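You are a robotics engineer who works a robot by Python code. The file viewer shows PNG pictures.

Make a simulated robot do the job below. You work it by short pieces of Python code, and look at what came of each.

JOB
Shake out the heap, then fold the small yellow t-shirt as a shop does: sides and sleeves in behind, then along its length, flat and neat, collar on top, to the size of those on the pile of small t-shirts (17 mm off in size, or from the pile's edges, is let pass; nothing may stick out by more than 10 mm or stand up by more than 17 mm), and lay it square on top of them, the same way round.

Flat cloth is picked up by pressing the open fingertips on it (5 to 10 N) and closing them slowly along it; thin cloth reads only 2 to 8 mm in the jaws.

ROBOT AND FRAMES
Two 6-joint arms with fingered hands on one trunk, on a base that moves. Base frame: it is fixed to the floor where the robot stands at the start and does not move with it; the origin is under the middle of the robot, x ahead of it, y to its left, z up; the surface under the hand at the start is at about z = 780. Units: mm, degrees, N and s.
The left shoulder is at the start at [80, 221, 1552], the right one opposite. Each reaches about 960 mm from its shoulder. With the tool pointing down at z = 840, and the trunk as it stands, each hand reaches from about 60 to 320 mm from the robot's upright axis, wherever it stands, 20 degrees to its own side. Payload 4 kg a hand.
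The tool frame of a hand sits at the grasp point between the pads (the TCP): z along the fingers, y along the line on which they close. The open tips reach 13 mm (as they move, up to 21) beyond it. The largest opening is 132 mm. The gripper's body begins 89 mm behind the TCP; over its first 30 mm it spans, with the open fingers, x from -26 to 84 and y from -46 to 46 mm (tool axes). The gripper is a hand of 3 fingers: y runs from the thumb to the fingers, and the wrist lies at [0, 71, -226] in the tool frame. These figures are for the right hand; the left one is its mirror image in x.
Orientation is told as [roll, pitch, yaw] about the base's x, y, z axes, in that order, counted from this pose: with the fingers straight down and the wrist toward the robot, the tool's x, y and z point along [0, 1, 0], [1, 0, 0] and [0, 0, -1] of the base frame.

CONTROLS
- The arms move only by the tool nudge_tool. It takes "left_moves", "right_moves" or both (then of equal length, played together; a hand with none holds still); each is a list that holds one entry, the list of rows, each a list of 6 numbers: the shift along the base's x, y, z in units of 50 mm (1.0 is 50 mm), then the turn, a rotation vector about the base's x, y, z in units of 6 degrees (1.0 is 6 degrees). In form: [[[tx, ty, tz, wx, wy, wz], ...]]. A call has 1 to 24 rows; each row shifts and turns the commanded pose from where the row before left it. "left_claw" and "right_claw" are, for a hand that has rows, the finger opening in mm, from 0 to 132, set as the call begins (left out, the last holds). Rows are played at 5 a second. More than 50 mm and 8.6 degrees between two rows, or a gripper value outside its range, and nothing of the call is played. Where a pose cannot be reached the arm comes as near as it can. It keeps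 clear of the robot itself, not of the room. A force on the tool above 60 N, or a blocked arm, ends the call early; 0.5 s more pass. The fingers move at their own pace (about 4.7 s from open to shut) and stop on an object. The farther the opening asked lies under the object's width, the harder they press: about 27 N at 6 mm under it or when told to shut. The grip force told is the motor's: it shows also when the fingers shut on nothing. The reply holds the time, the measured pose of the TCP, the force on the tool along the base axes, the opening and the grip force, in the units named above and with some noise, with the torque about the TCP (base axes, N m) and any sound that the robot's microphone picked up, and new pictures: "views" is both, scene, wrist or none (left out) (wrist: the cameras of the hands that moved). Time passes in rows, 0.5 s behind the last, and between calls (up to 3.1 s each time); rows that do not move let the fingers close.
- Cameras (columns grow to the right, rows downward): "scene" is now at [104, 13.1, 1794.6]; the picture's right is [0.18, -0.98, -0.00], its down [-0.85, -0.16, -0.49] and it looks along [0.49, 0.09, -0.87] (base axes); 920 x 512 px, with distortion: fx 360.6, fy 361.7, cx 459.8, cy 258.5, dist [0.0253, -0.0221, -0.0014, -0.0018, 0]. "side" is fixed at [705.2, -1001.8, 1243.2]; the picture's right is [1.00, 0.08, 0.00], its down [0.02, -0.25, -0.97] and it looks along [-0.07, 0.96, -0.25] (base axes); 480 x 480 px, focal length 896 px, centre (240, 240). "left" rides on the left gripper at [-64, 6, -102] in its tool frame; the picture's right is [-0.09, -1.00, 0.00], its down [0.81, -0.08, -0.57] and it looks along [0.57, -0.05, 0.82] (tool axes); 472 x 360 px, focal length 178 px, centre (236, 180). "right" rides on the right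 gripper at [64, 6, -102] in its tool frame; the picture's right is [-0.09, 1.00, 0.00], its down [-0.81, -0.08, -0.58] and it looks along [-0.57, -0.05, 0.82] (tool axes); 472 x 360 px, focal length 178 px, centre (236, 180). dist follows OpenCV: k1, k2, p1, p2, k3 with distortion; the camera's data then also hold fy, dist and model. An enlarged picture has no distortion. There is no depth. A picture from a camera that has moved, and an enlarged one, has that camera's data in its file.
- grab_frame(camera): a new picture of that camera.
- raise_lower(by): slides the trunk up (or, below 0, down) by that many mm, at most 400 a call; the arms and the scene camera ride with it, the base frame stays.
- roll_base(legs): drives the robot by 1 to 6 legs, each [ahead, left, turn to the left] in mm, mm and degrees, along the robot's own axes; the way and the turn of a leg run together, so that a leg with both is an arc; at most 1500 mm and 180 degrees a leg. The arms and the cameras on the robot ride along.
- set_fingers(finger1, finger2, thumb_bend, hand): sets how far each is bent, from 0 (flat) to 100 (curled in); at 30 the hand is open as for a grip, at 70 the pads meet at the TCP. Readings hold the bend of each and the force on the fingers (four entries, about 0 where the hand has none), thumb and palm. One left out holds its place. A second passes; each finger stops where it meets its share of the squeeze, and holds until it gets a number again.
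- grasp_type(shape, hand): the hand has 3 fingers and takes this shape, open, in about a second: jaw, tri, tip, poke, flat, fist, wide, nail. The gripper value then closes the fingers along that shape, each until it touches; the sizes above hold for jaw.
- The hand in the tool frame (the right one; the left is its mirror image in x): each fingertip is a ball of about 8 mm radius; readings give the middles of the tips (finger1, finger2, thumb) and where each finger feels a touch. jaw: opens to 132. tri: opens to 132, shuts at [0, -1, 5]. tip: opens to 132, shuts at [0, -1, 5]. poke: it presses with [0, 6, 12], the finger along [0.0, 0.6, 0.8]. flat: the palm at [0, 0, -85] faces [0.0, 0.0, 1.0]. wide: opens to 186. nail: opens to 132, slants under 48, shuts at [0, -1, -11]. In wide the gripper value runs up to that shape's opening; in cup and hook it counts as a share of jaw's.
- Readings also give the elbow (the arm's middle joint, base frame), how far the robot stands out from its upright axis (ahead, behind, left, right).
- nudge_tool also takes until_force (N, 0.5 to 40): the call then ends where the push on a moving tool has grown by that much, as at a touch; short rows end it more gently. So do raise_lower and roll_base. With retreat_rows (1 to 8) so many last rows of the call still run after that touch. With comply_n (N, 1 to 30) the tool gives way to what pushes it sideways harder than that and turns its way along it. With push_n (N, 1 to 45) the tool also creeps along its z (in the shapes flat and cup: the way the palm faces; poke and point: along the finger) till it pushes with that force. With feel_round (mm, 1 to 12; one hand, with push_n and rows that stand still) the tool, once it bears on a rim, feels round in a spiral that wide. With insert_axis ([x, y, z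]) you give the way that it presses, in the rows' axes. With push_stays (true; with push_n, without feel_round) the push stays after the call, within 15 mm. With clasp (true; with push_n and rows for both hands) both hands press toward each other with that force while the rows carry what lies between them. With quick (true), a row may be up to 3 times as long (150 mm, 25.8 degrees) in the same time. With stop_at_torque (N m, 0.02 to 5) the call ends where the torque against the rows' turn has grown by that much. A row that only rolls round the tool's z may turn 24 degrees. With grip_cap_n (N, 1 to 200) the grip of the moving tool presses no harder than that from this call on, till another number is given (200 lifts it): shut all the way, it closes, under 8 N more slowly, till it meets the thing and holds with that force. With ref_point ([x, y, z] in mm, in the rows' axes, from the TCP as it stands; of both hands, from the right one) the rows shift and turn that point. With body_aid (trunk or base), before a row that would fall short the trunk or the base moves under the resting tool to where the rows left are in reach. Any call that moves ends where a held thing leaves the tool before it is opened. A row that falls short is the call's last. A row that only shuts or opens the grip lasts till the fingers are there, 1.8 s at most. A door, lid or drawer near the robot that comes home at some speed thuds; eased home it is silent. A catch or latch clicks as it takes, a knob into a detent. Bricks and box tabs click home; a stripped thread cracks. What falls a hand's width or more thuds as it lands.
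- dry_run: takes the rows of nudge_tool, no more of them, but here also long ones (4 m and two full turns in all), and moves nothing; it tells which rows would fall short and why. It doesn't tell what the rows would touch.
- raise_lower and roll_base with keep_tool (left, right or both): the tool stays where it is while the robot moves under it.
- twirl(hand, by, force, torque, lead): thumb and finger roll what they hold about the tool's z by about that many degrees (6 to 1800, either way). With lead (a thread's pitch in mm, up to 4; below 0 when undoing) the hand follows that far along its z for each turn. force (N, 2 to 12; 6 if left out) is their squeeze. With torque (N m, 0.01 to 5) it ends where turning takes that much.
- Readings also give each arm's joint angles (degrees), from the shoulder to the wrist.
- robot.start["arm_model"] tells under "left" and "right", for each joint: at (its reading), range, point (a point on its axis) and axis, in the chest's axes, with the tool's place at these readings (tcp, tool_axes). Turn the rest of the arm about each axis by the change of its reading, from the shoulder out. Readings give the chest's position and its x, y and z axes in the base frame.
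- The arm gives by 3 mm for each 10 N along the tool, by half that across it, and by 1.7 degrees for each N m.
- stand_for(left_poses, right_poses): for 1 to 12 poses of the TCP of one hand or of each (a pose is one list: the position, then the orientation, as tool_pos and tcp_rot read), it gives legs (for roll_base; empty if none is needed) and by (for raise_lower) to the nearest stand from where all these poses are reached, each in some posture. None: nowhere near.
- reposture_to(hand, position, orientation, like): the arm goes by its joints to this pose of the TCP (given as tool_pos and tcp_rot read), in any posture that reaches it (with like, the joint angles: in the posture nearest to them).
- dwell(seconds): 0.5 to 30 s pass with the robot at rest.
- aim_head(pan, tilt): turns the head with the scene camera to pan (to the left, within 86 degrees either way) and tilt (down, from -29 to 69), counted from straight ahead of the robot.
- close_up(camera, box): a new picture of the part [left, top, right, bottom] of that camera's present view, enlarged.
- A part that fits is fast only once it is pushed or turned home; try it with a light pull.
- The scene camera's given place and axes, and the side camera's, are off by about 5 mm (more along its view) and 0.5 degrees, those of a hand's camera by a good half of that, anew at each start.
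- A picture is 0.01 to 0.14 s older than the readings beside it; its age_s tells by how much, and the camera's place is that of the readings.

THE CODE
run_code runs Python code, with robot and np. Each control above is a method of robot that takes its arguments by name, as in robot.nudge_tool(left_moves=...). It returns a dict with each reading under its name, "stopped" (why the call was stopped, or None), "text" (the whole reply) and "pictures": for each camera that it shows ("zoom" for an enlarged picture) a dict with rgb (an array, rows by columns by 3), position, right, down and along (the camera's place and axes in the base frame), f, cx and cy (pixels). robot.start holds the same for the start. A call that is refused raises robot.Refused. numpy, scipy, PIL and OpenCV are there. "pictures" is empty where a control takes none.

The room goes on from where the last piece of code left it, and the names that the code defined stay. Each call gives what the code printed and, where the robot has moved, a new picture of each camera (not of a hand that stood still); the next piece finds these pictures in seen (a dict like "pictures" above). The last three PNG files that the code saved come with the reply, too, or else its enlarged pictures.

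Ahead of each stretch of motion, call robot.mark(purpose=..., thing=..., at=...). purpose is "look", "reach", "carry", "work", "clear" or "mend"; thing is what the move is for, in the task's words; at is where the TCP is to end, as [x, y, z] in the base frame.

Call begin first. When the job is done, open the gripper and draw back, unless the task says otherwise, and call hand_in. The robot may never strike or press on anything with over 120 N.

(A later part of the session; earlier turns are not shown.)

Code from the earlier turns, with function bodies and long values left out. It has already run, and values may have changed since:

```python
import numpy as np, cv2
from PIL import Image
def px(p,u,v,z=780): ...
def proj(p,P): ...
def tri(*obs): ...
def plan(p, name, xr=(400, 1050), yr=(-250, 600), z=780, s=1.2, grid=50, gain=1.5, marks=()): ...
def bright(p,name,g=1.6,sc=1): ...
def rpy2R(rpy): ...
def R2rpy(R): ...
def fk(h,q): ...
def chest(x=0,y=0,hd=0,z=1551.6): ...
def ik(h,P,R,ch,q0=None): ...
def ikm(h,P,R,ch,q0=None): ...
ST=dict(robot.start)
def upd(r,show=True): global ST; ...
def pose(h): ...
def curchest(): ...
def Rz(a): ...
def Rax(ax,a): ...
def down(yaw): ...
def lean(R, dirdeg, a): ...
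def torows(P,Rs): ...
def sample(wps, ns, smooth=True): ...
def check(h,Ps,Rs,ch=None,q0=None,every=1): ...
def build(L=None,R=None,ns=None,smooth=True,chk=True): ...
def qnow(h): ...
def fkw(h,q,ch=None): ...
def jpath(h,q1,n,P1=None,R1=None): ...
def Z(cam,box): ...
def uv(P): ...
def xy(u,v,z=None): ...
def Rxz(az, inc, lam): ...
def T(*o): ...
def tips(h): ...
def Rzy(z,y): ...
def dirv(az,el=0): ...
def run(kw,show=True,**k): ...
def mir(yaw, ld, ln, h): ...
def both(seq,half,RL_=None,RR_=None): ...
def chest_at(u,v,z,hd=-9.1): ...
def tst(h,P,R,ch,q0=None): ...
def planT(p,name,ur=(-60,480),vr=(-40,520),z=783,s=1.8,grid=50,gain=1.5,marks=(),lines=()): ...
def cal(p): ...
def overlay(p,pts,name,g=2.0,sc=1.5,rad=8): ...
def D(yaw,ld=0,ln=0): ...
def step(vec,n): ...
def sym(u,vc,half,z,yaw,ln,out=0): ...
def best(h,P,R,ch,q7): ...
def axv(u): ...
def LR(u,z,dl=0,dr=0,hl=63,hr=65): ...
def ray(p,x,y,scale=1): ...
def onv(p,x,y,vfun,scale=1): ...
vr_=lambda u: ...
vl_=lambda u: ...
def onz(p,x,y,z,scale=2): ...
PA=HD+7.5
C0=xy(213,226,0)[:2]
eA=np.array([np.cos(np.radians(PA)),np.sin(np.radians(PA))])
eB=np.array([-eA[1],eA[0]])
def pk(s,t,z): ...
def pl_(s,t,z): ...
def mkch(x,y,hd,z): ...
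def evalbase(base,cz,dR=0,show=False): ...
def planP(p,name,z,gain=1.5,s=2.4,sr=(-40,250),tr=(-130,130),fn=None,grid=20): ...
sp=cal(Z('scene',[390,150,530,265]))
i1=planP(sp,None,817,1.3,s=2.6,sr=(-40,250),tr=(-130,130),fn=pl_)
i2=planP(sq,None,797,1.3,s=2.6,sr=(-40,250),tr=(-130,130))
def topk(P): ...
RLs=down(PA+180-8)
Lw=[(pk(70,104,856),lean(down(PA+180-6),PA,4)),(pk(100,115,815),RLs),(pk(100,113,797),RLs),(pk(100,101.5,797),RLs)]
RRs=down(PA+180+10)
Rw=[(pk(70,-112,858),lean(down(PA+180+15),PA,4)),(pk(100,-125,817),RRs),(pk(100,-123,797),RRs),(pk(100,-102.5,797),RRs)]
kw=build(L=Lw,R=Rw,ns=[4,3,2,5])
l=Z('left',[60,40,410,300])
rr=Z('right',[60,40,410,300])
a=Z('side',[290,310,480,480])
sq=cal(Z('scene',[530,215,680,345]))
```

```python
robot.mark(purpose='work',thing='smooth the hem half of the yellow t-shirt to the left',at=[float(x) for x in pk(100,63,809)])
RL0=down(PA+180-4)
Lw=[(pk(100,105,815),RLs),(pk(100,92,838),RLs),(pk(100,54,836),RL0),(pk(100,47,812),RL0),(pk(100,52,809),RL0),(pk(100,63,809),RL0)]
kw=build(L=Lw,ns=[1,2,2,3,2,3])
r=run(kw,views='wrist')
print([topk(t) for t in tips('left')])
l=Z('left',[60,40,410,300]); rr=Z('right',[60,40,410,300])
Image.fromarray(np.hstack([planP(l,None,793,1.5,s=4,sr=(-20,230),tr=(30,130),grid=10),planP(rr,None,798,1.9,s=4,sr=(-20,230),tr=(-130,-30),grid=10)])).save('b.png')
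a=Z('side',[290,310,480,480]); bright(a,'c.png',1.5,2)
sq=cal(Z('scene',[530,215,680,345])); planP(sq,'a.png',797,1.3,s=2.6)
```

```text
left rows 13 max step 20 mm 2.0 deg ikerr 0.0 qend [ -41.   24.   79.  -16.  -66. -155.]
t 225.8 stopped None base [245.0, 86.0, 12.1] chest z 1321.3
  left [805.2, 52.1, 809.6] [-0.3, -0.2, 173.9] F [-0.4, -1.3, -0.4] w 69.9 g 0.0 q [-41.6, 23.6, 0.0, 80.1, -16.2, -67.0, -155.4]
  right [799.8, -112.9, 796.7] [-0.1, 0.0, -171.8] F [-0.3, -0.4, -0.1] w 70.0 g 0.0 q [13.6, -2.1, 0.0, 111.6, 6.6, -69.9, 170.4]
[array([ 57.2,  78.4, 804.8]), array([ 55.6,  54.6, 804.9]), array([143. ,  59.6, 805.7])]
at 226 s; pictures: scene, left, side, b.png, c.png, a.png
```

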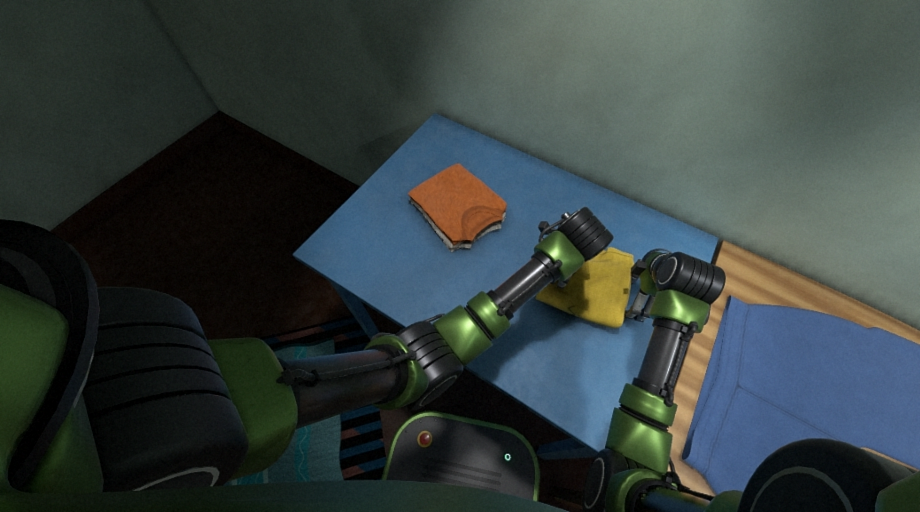

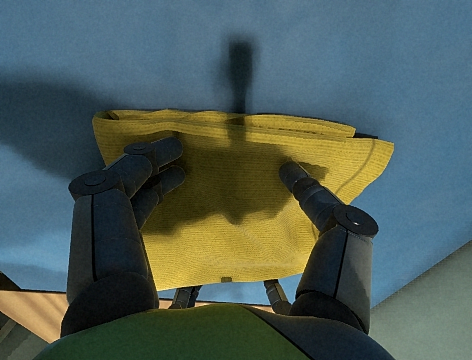

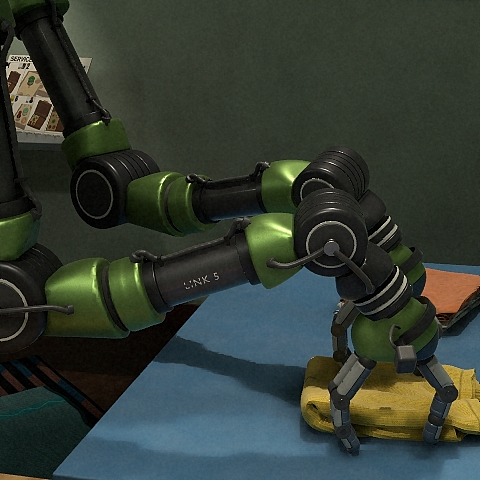

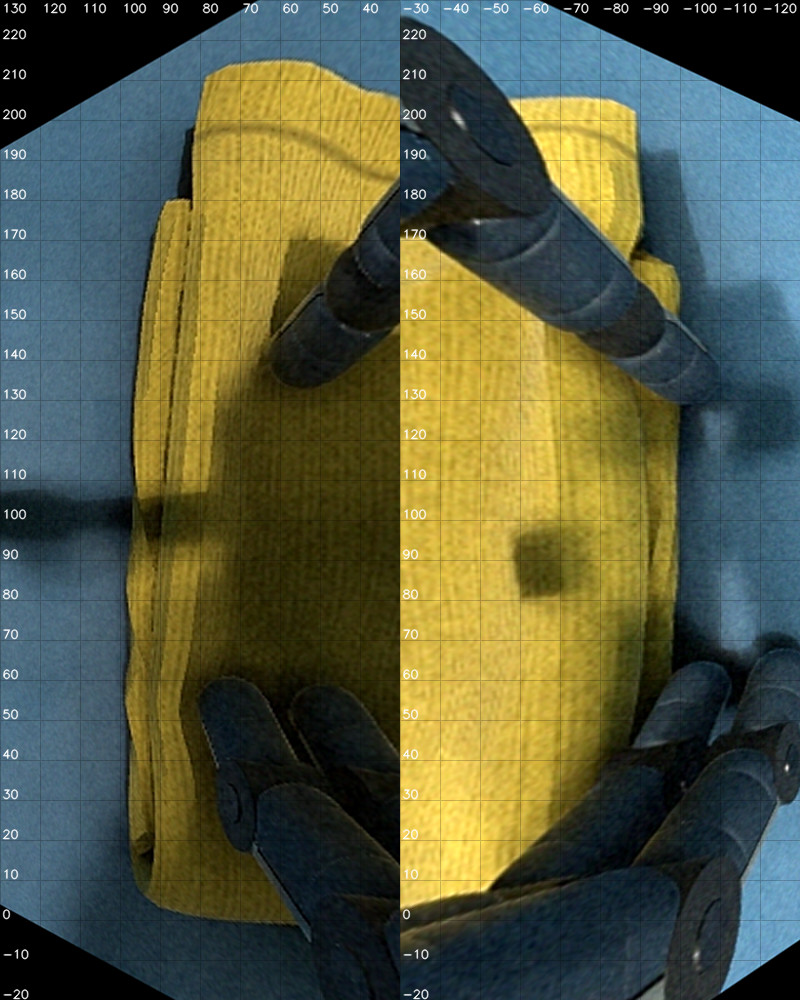

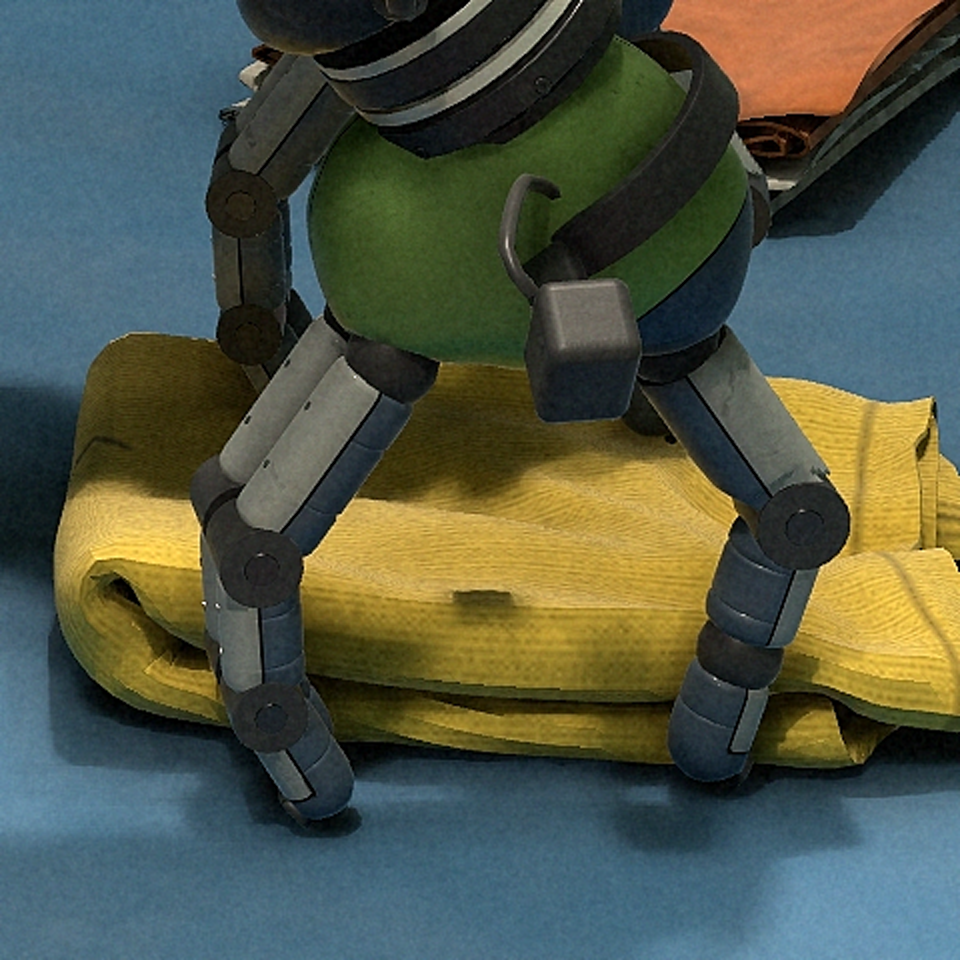

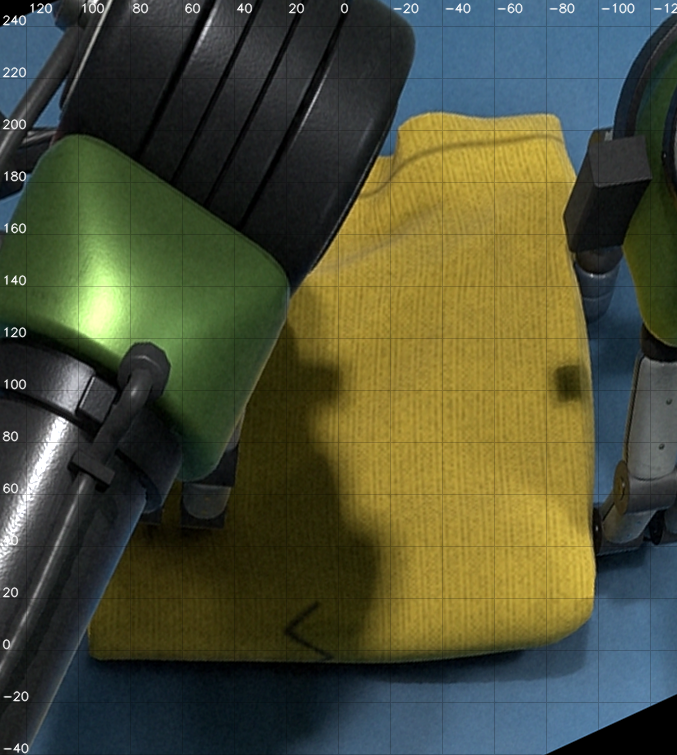

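```python
robot.mark(purpose='work',thing='press the side folds of the yellow t-shirt',at=[float(x) for x in pk(132,85,801)])
RRs=down(PA+180+11)
Lw=[(pk(103,64,830),RL0),(pk(120,78,842),down(PA+180-9)),(pk(132,85,830),down(PA+180-10)),(pk(132,85,806),down(PA+180-10))]
Rw=[(pk(102,-106,822),RRs),(pk(120,-96,845),RRs),(pk(128,-85,835),RRs),(pk(128,-84,806),RRs)]
kw=build(L=Lw,R=Rw,ns=[2,2,2,3])
r=run(kw)
r=upd(robot.nudge_tool(left_moves=[[[0,0,0,0,0,0]]*4],right_moves=[[[0,0,0,0,0,0]]*4],push_n=9))
print([topk(t) for t in tips('left')],[topk(t) for t in tips('right')],ST['left_finger forces'],ST['right_finger forces'])
l=Z('left',[60,40,410,300]); rr=Z('right',[60,40,410,300])
Image.fromarray(np.hstack([planP(l,None,789,1.5,s=4,sr=(-20,230),tr=(30,130),grid=10),planP(rr,None,789,1.9,s=4,sr=(-20,230),tr=(-130,-30),grid=10)])).save('b.png')
a=Z('side',[290,310,480,480]); bright(a,'c.png',1.5,2)
```

```text
left rows 9 max step 13 mm 2.5 deg ikerr 0.0 qend [ -37.   27.   74.   -9.  -62. -166.]
right rows 9 max step 17 mm 0.5 deg ikerr 1.3 qend [ 11.   3. 107.   5. -71. 172.]
t 228.1 stopped None base [245.0, 86.0, 12.1] chest z 1321.4
  left [838.8, 72.9, 805.9] [0.2, 0.4, 168.6] F [-0.3, -0.3, 0.1] w 69.9 g 0.1 q [-37.2, 26.1, 0.0, 75.4, -9.8, -62.2, -164.8]
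  right [829.6, -95.9, 806.2] [-0.2, -0.1, -170.7] F [-0.5, 0.0, 0.9] w 70.0 g 0.1 q [11.2, 2.7, 0.0, 107.8, 5.8, -70.9, 171.8]
t 229.6 stopped None base [245.0, 86.0, 12.1] chest z 1321.4
  left [838.5, 73.1, 800.4] [0.3, 0.0, 168.6] F [-0.4, 1.2, 7.7] w 69.9 g 0.2 q [-37.1, 26.3, 0.0, 74.1, -9.6, -61.5, -164.8]
  right [829.3, -95.5, 800.6] [-0.2, -0.1, -170.7] F [-0.1, -0.9, 4.9] w 68.9 g 0.0 q [11.2, 2.6, 0.0, 106.9, 5.8, -70.0, 171.7]
[array([ 91.4, 104.2, 795.3]), array([ 87.7,  80.6, 795.7]), array([175.1,  77.6, 796.7])] [array([  88.7, -103.4,  795.5]), array([ 83.7, -79.7, 795.8]), array([171. , -74.9, 796.4])] [0.0, 0.0, 0.1, 0.0, 0.0, 0.1] [0.1, 0.0, 0.0, 0.0, 0.0, 0.1]
at 230 s; pictures: scene, right, left, side, b.png, c.png
```

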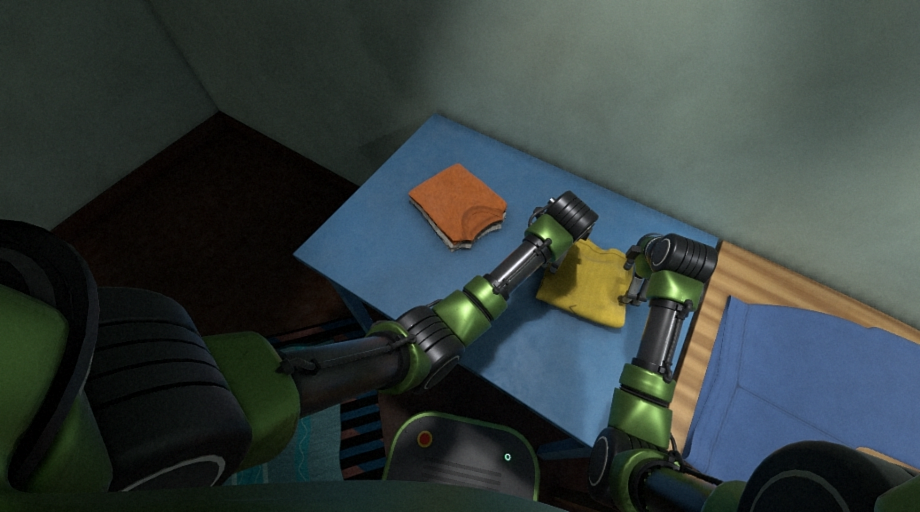

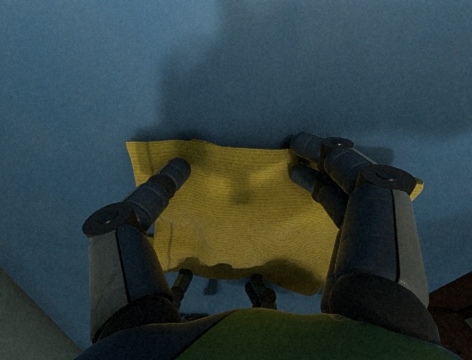

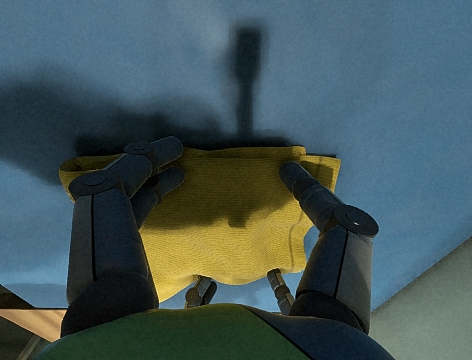

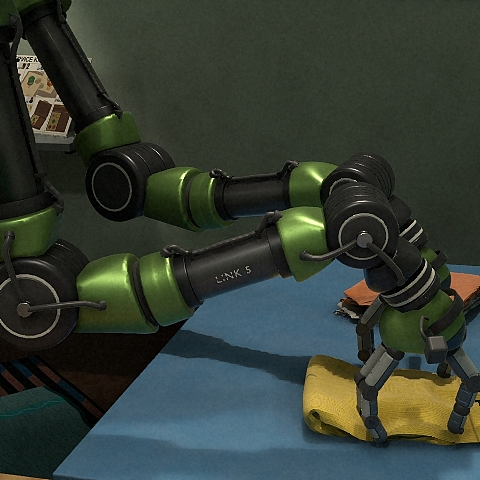

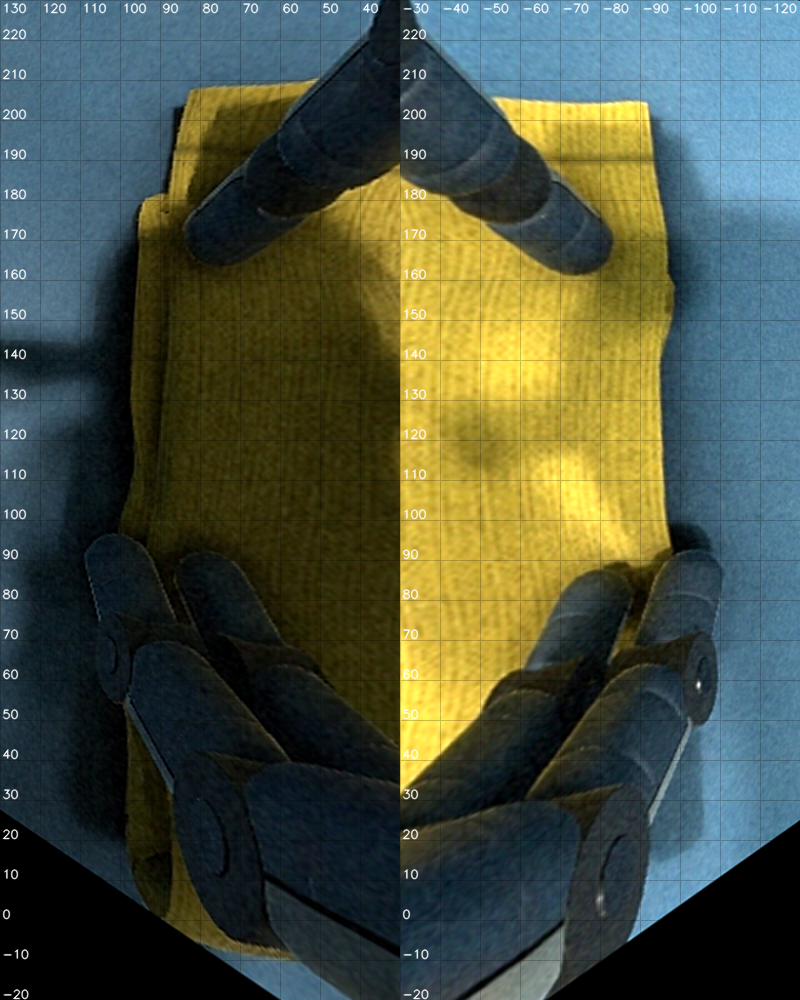

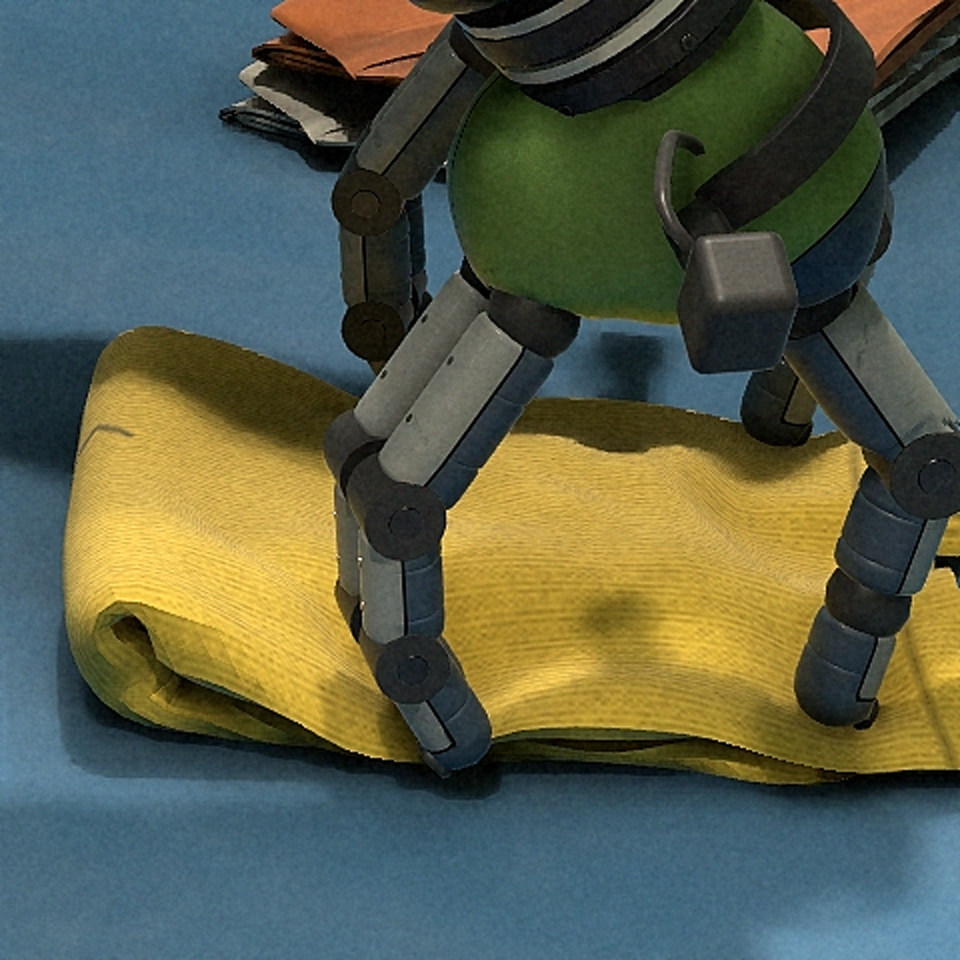

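```python
RL1=down(PA+180-8); RR1=down(PA+180+12)
Lw=[(pk(130,86,826),RL1),(pk(108,88,838),RL1),(pk(90,89,828),RL1),(pk(89,89,804),RL1),(pk(89,89,798.5),RL1)]
Rw=[(pk(126,-85,828),RR1),(pk(106,-87,842),RR1),(pk(88,-88,832),RR1),(pk(87,-88,804),RR1),(pk(87,-88,798.5),RR1)]
kw=build(L=Lw,R=Rw,ns=[2,1,1,2,2])
for k in kw: kw[k][0]+=[[0,0,0,0,0,0]]*2
r=run(kw)
a=Z('side',[290,310,480,480]); bright(a,'a.png',1.5,2)
robot.mark(purpose='reach',thing='fold of the yellow t-shirt',at=[float(x) for x in pk(3,62,803)])
RLp=lean(down(PA+180),PA,11); RRp=lean(down(PA+180+18),PA+10,11)
Lw=[(pk(87,88,830),RL1),(pk(50,76,856),lean(down(PA+180-4),PA,6)),(pk(4,63,850),RLp)]
Rw=[(pk(85,-87,832),RR1),(pk(50,-74,858),lean(down(PA+180+16),PA+10,6)),(pk(6,-60,852),RRp)]
kw=build(L=Lw,R=Rw,ns=[2,3,3])
r=run(kw,left_claw=38,right_claw=38,views='wrist')
l=Z('left',[130,40,440,280]); rr=Z('right',[30,10,340,250])
Image.fromarray(np.hstack([planP(l,None,796,1.4),planP(rr,None,798,1.7)])).save('b.png')
a=Z('side',[270,310,480,480]); bright(a,'c.png',1.5,2)
```

```text
left rows 8 max step 25 mm 0.8 deg ikerr 0.0 qend [ -39.   20.   83.  -12.  -65. -162.]
right rows 8 max step 24 mm 0.5 deg ikerr 0.0 qend [ 11.  -3. 113.   6. -70. 171.]
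t 232.0 stopped None base [245.0, 86.0, 12.1] chest z 1321.5
  left [796.5, 77.7, 800.0] [0.1, 0.4, 170.1] F [-1.4, 0.9, 10.7] w 69.5 g 0.0 q [-39.0, 19.8, 0.0, 83.9, -11.8, -64.9, -161.9]
  right [788.4, -98.5, 801.0] [0.2, 0.3, -170.2] F [-0.1, -0.9, 8.9] w 69.5 g 0.0 q [11.5, -3.7, 0.0, 113.7, 6.0, -70.1, 170.9]
left rows 8 max step 18 mm 2.4 deg ikerr 0.0 qend [ -50.    8.  106.  -29.  -71. -145.]
right rows 8 max step 18 mm 2.4 deg ikerr 0.0 qend [  7. -20. 134.   8. -64. 168.]
t 233.3 stopped stopped in row 5 (right hand): the held thing left the tool; the commanded pose is now the measured one base [245.0, 86.0, 12.1] chest z 1321.3
  left [769.7, 71.4, 847.0] [-0.5, 3.8, 172.8] F [-0.3, -0.7, -1.0] w 36.4 g 0.0 q [-42.3, 16.2, 0.0, 96.3, -16.9, -71.8, -157.9]
  right [764.1, -89.3, 850.1] [0.6, 4.1, -166.9] F [-0.2, -0.1, -0.3] w 37.6 g 0.1 q [10.7, -7.4, 0.0, 125.3, 7.8, -74.3, 169.1]
at 233 s; pictures: scene, right, left, side, a.png, b.png, c.png
```

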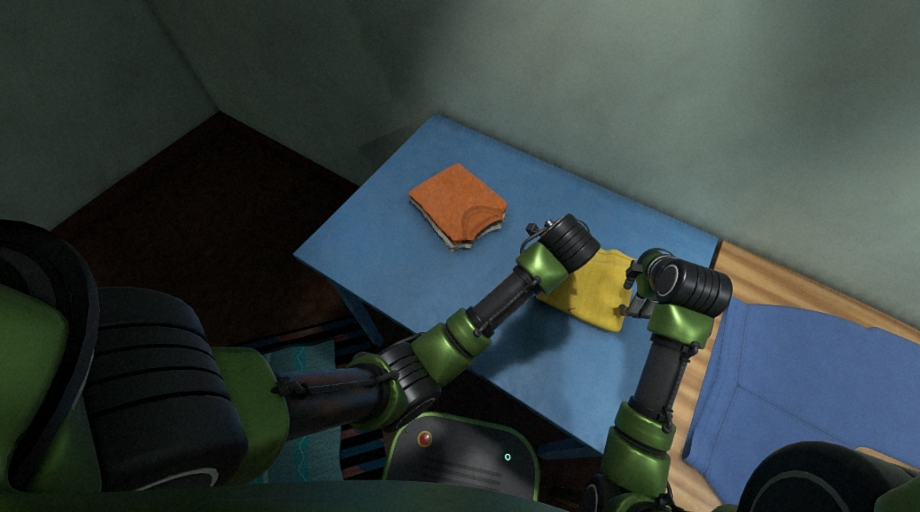

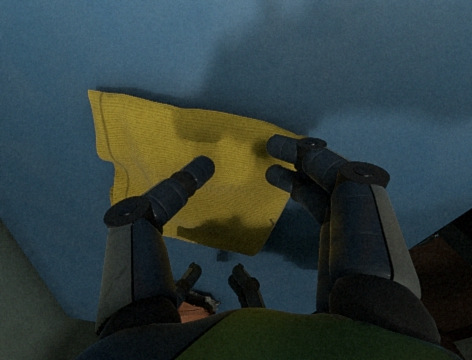

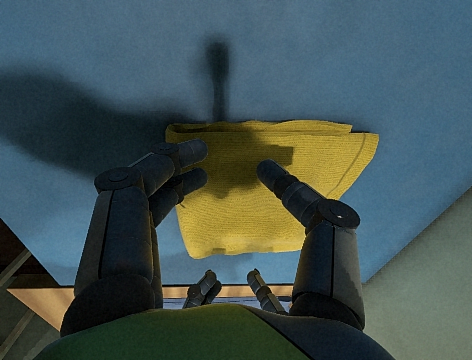

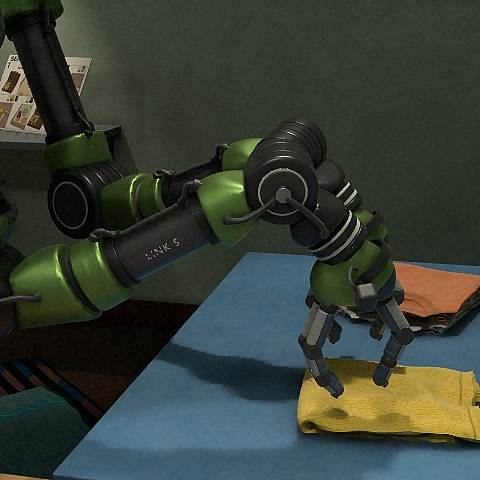

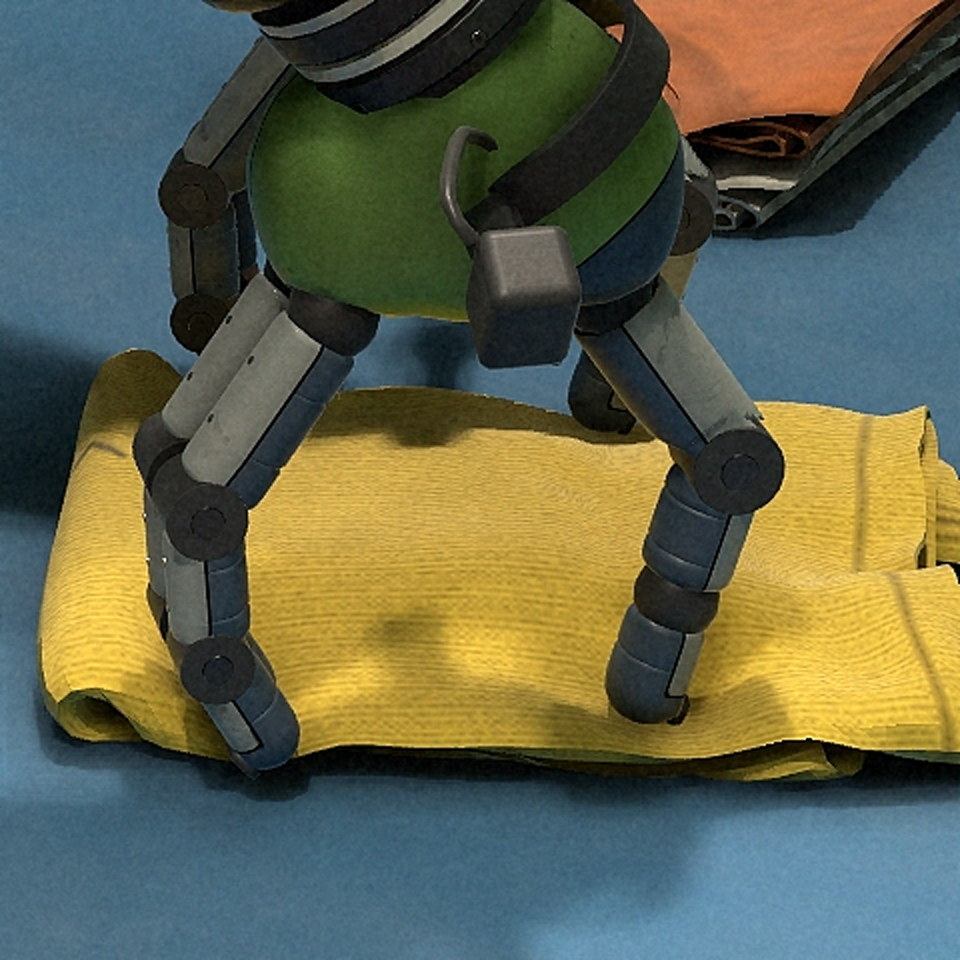

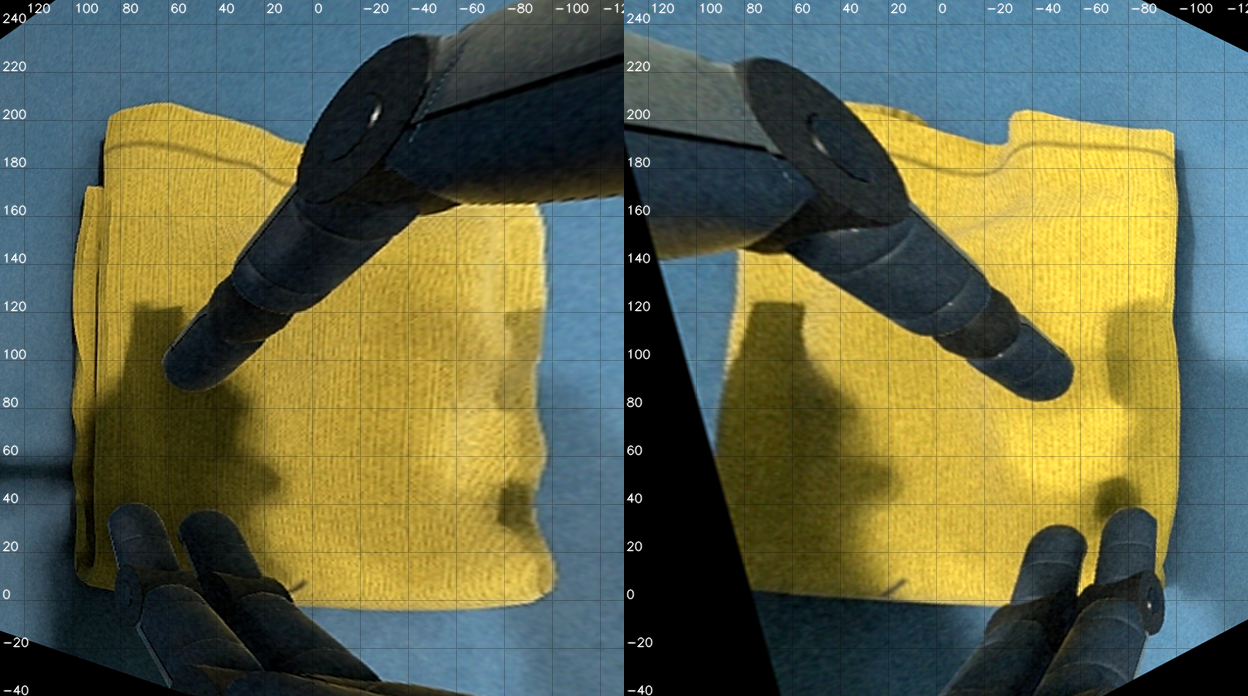

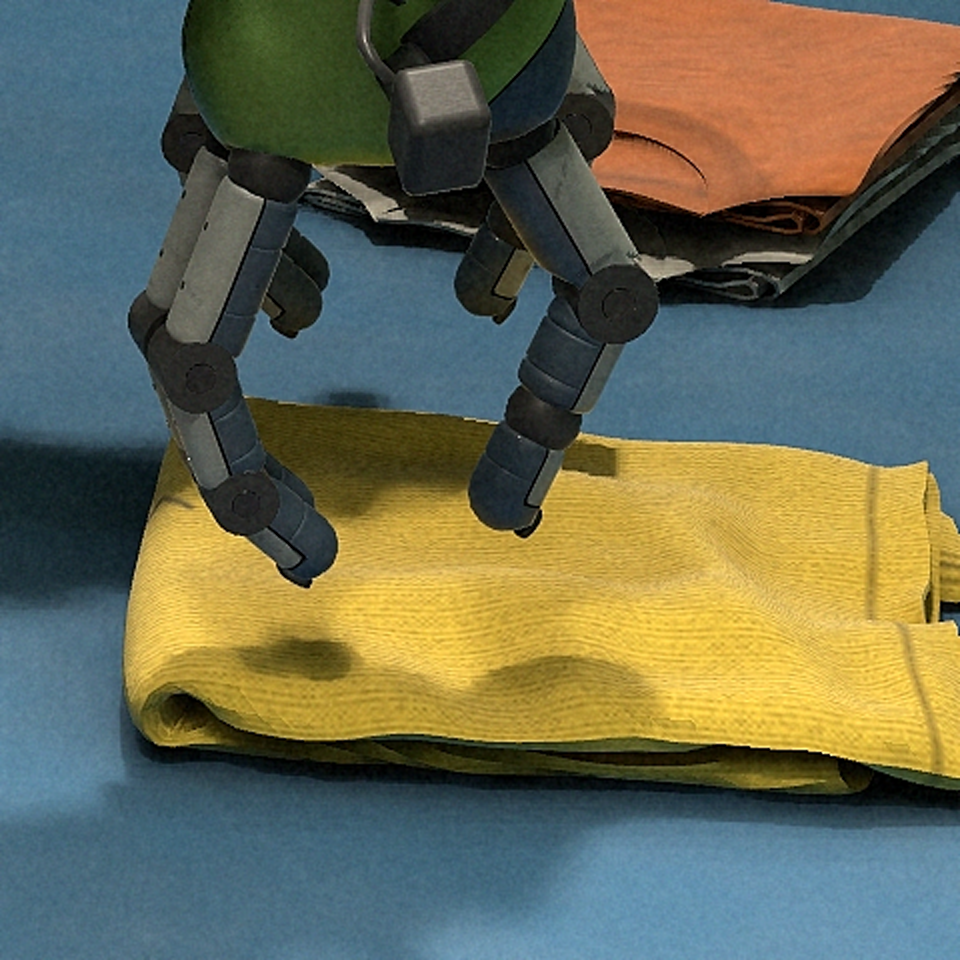

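```python
robot.mark(purpose='reach',thing='fold of the yellow t-shirt',at=[float(x) for x in pk(0,61,803)])
RLp=lean(down(PA+180),PA,11); RRp=lean(down(PA+180+18),PA+18,11)
Lw=[(pk(14,64,848),lean(down(PA+180-1),PA,9)),(pk(0,61,828),RLp),(pk(0,61,805),RLp)]
Rw=[(pk(12,-68,850),lean(down(PA+180+17),PA+18,9)),(pk(-3,-67,828),RRp),(pk(-3,-67,805),RRp)]
kw=build(L=Lw,R=Rw,ns=[3,2,3])
r=run(kw)
r=upd(robot.nudge_tool(left_moves=[[[0,0,0,0,0,0]]*3],right_moves=[[[0,0,0,0,0,0]]*3],push_n=6))
print([topk(t) for t in tips('left')],[topk(t) for t in tips('right')],ST['left_finger forces'],ST['right_finger forces'])
l=Z('left',[130,70,350,250]); rr=Z('right',[130,70,350,250])
bright(l,'a.png',1.7,2); bright(rr,'b.png',2.0,2)
a=Z('side',[250,330,400,480]); bright(a,'c.png',1.5,2)
```

```text
left rows 8 max step 22 mm 2.3 deg ikerr 0.0 qend [ -51.    6.  101.  -31.  -65. -141.]
right rows 8 max step 22 mm 1.8 deg ikerr 0.0 qend [ 10. -24. 128.  13. -55. 164.]
t 235.4 stopped None base [245.0, 86.0, 12.1] chest z 1321.3
  left [705.7, 53.2, 804.5] [0.1, 11.2, 178.3] F [0.0, -0.2, 0.2] w 37.6 g 0.0 q [-51.6, 5.1, 0.0, 101.5, -31.5, -65.6, -140.0]
  right [699.3, -74.8, 804.7] [0.0, 10.8, -163.7] F [0.0, -0.1, -0.1] w 38.4 g 0.1 q [10.0, -24.0, 0.0, 128.7, 13.2, -55.4, 163.4]
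t 236.5 stopped None base [245.0, 86.0, 12.1] chest z 1321.4
  left [707.4, 53.0, 799.3] [0.0, 11.2, 178.2] F [-1.0, -0.1, 1.8] w 37.6 g 0.1 q [-51.5, 5.2, 0.0, 100.5, -31.6, -64.7, -139.6]
  right [699.9, -74.3, 799.0] [0.0, 10.8, -163.7] F [-0.5, 0.1, 1.5] w 39.3 g 0.0 q [9.9, -24.0, 0.0, 127.7, 13.3, -54.4, 163.3]
[array([-23.5,  73.2, 789. ]), array([-24.4,  48.7, 789.1]), array([ 30.4,  61.3, 801.1])] [array([-22.6, -84.4, 788.9]), array([-30.5, -62.3, 788.9]), array([ 25.2, -58.2, 800.1])] [1.0, 0.5, 0.0, 0.1, 0.0, 0.0] [0.6, 0.3, 0.0, 0.1, 0.1, 0.0]
at 237 s; pictures: scene, right, left, side, a.png, b.png, c.png
```

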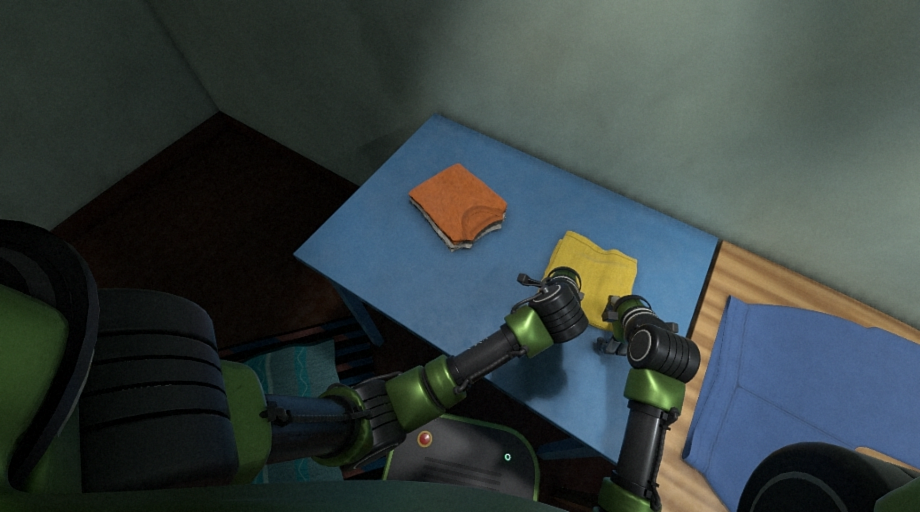

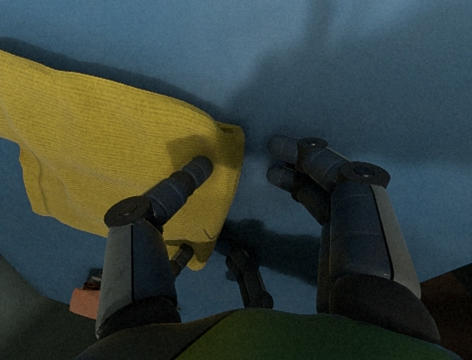

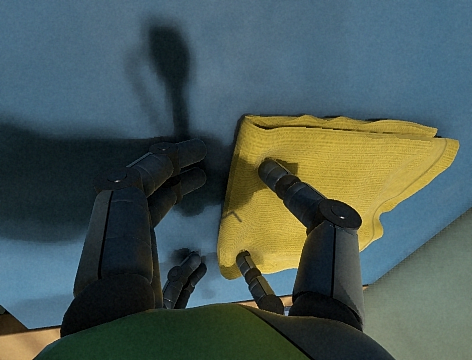

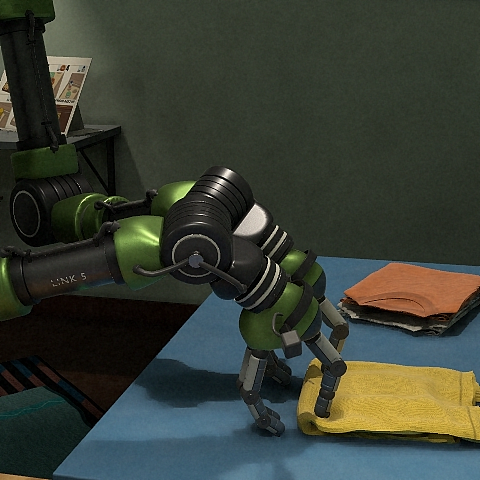

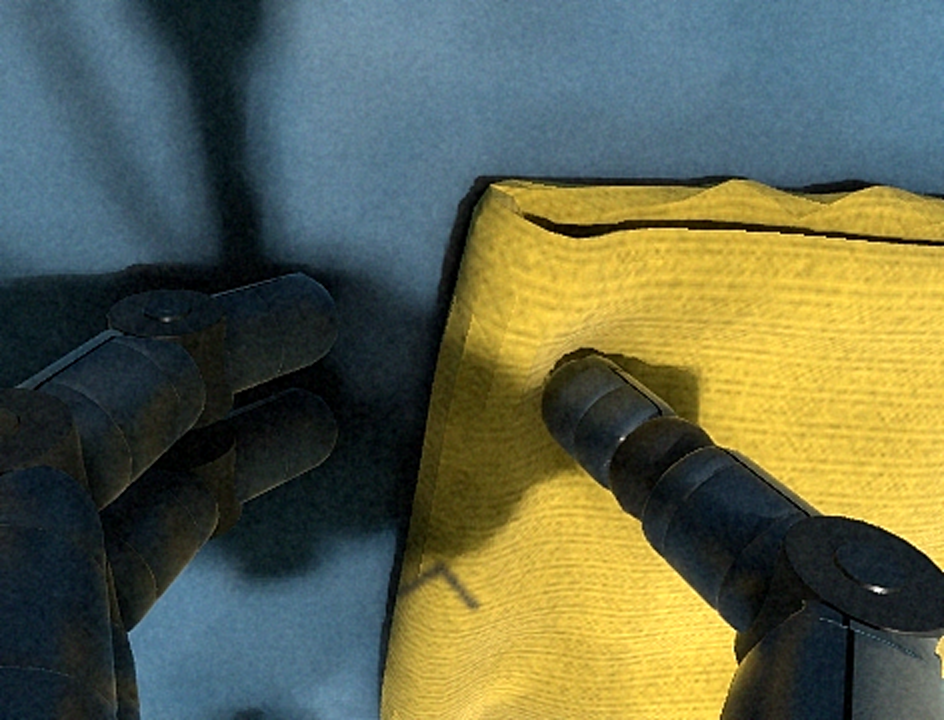

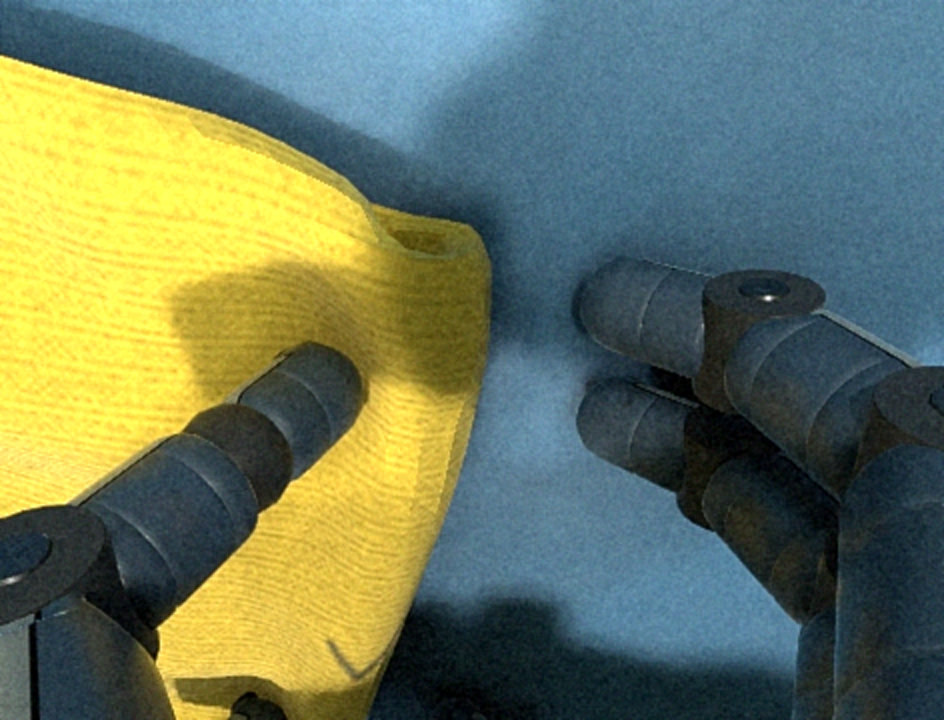

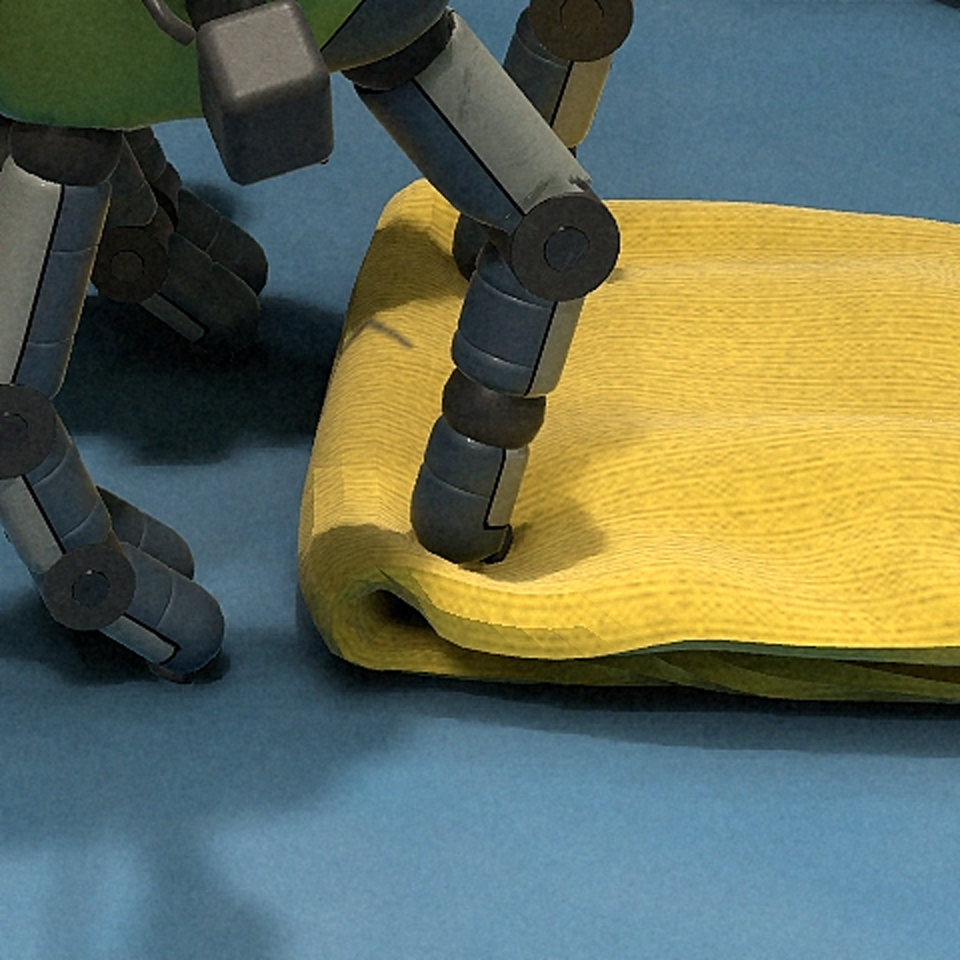

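```python
dL=np.r_[np.cos(np.radians(PA)),np.sin(np.radians(PA)),0]; dR=np.r_[np.cos(np.radians(PA+16)),np.sin(np.radians(PA+16)),0]
r=upd(robot.nudge_tool(left_moves=[step(14*dL+[0,0,-3],6)+[[0,0,0,0,0,0]]*4],right_moves=[step(15*dR+[0,0,-3],6)+[[0,0,0,0,0,0]]*4],left_claw=0,right_claw=0,push_n=6))
print([topk(t) for t in tips('left')],[topk(t) for t in tips('right')],ST['left_fingertips'],ST['right_fingertips'])
l=Z('left',[130,70,350,250]); rr=Z('right',[130,70,350,250])
bright(l,'a.png',1.7,2); bright(rr,'b.png',2.0,2)
a=Z('side',[250,330,400,480]); bright(a,'c.png',1.5,2)
```

```text
t 239.6 stopped None base [245.0, 86.0, 12.1] chest z 1321.3
  left [721.0, 52.5, 798.1] [0.1, 11.4, 178.2] F [-0.1, -1.1, 5.0] w 3.1 g 27.0 q [-50.4, 6.7, 0.0, 98.3, -31.1, -63.5, -140.1]
  right [714.2, -70.1, 797.4] [0.0, 11.0, -163.8] F [-0.8, 0.7, 3.7] w 3.1 g 27.2 q [9.1, -21.7, 0.0, 125.8, 12.5, -54.5, 164.3]
[array([ 12.2,  73.2, 792.1]), array([ 12.5,  49. , 792.5]), array([ 29.4,  60.8, 798.3])] [array([ 14.3, -73.9, 791.7]), array([  7.6, -51. , 793.9]), array([ 25.2, -57.9, 797.7])] [[-12.3, 4.2, 5.3], [11.9, 3.8, 5.0], [0.1, -13.9, 2.6]] [[12.1, 2.9, 5.2], [-11.7, 1.8, 3.2], [0.3, -13.3, 2.3]]
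at 240 s; pictures: scene, right, left, side, a.png, b.png, c.png
```

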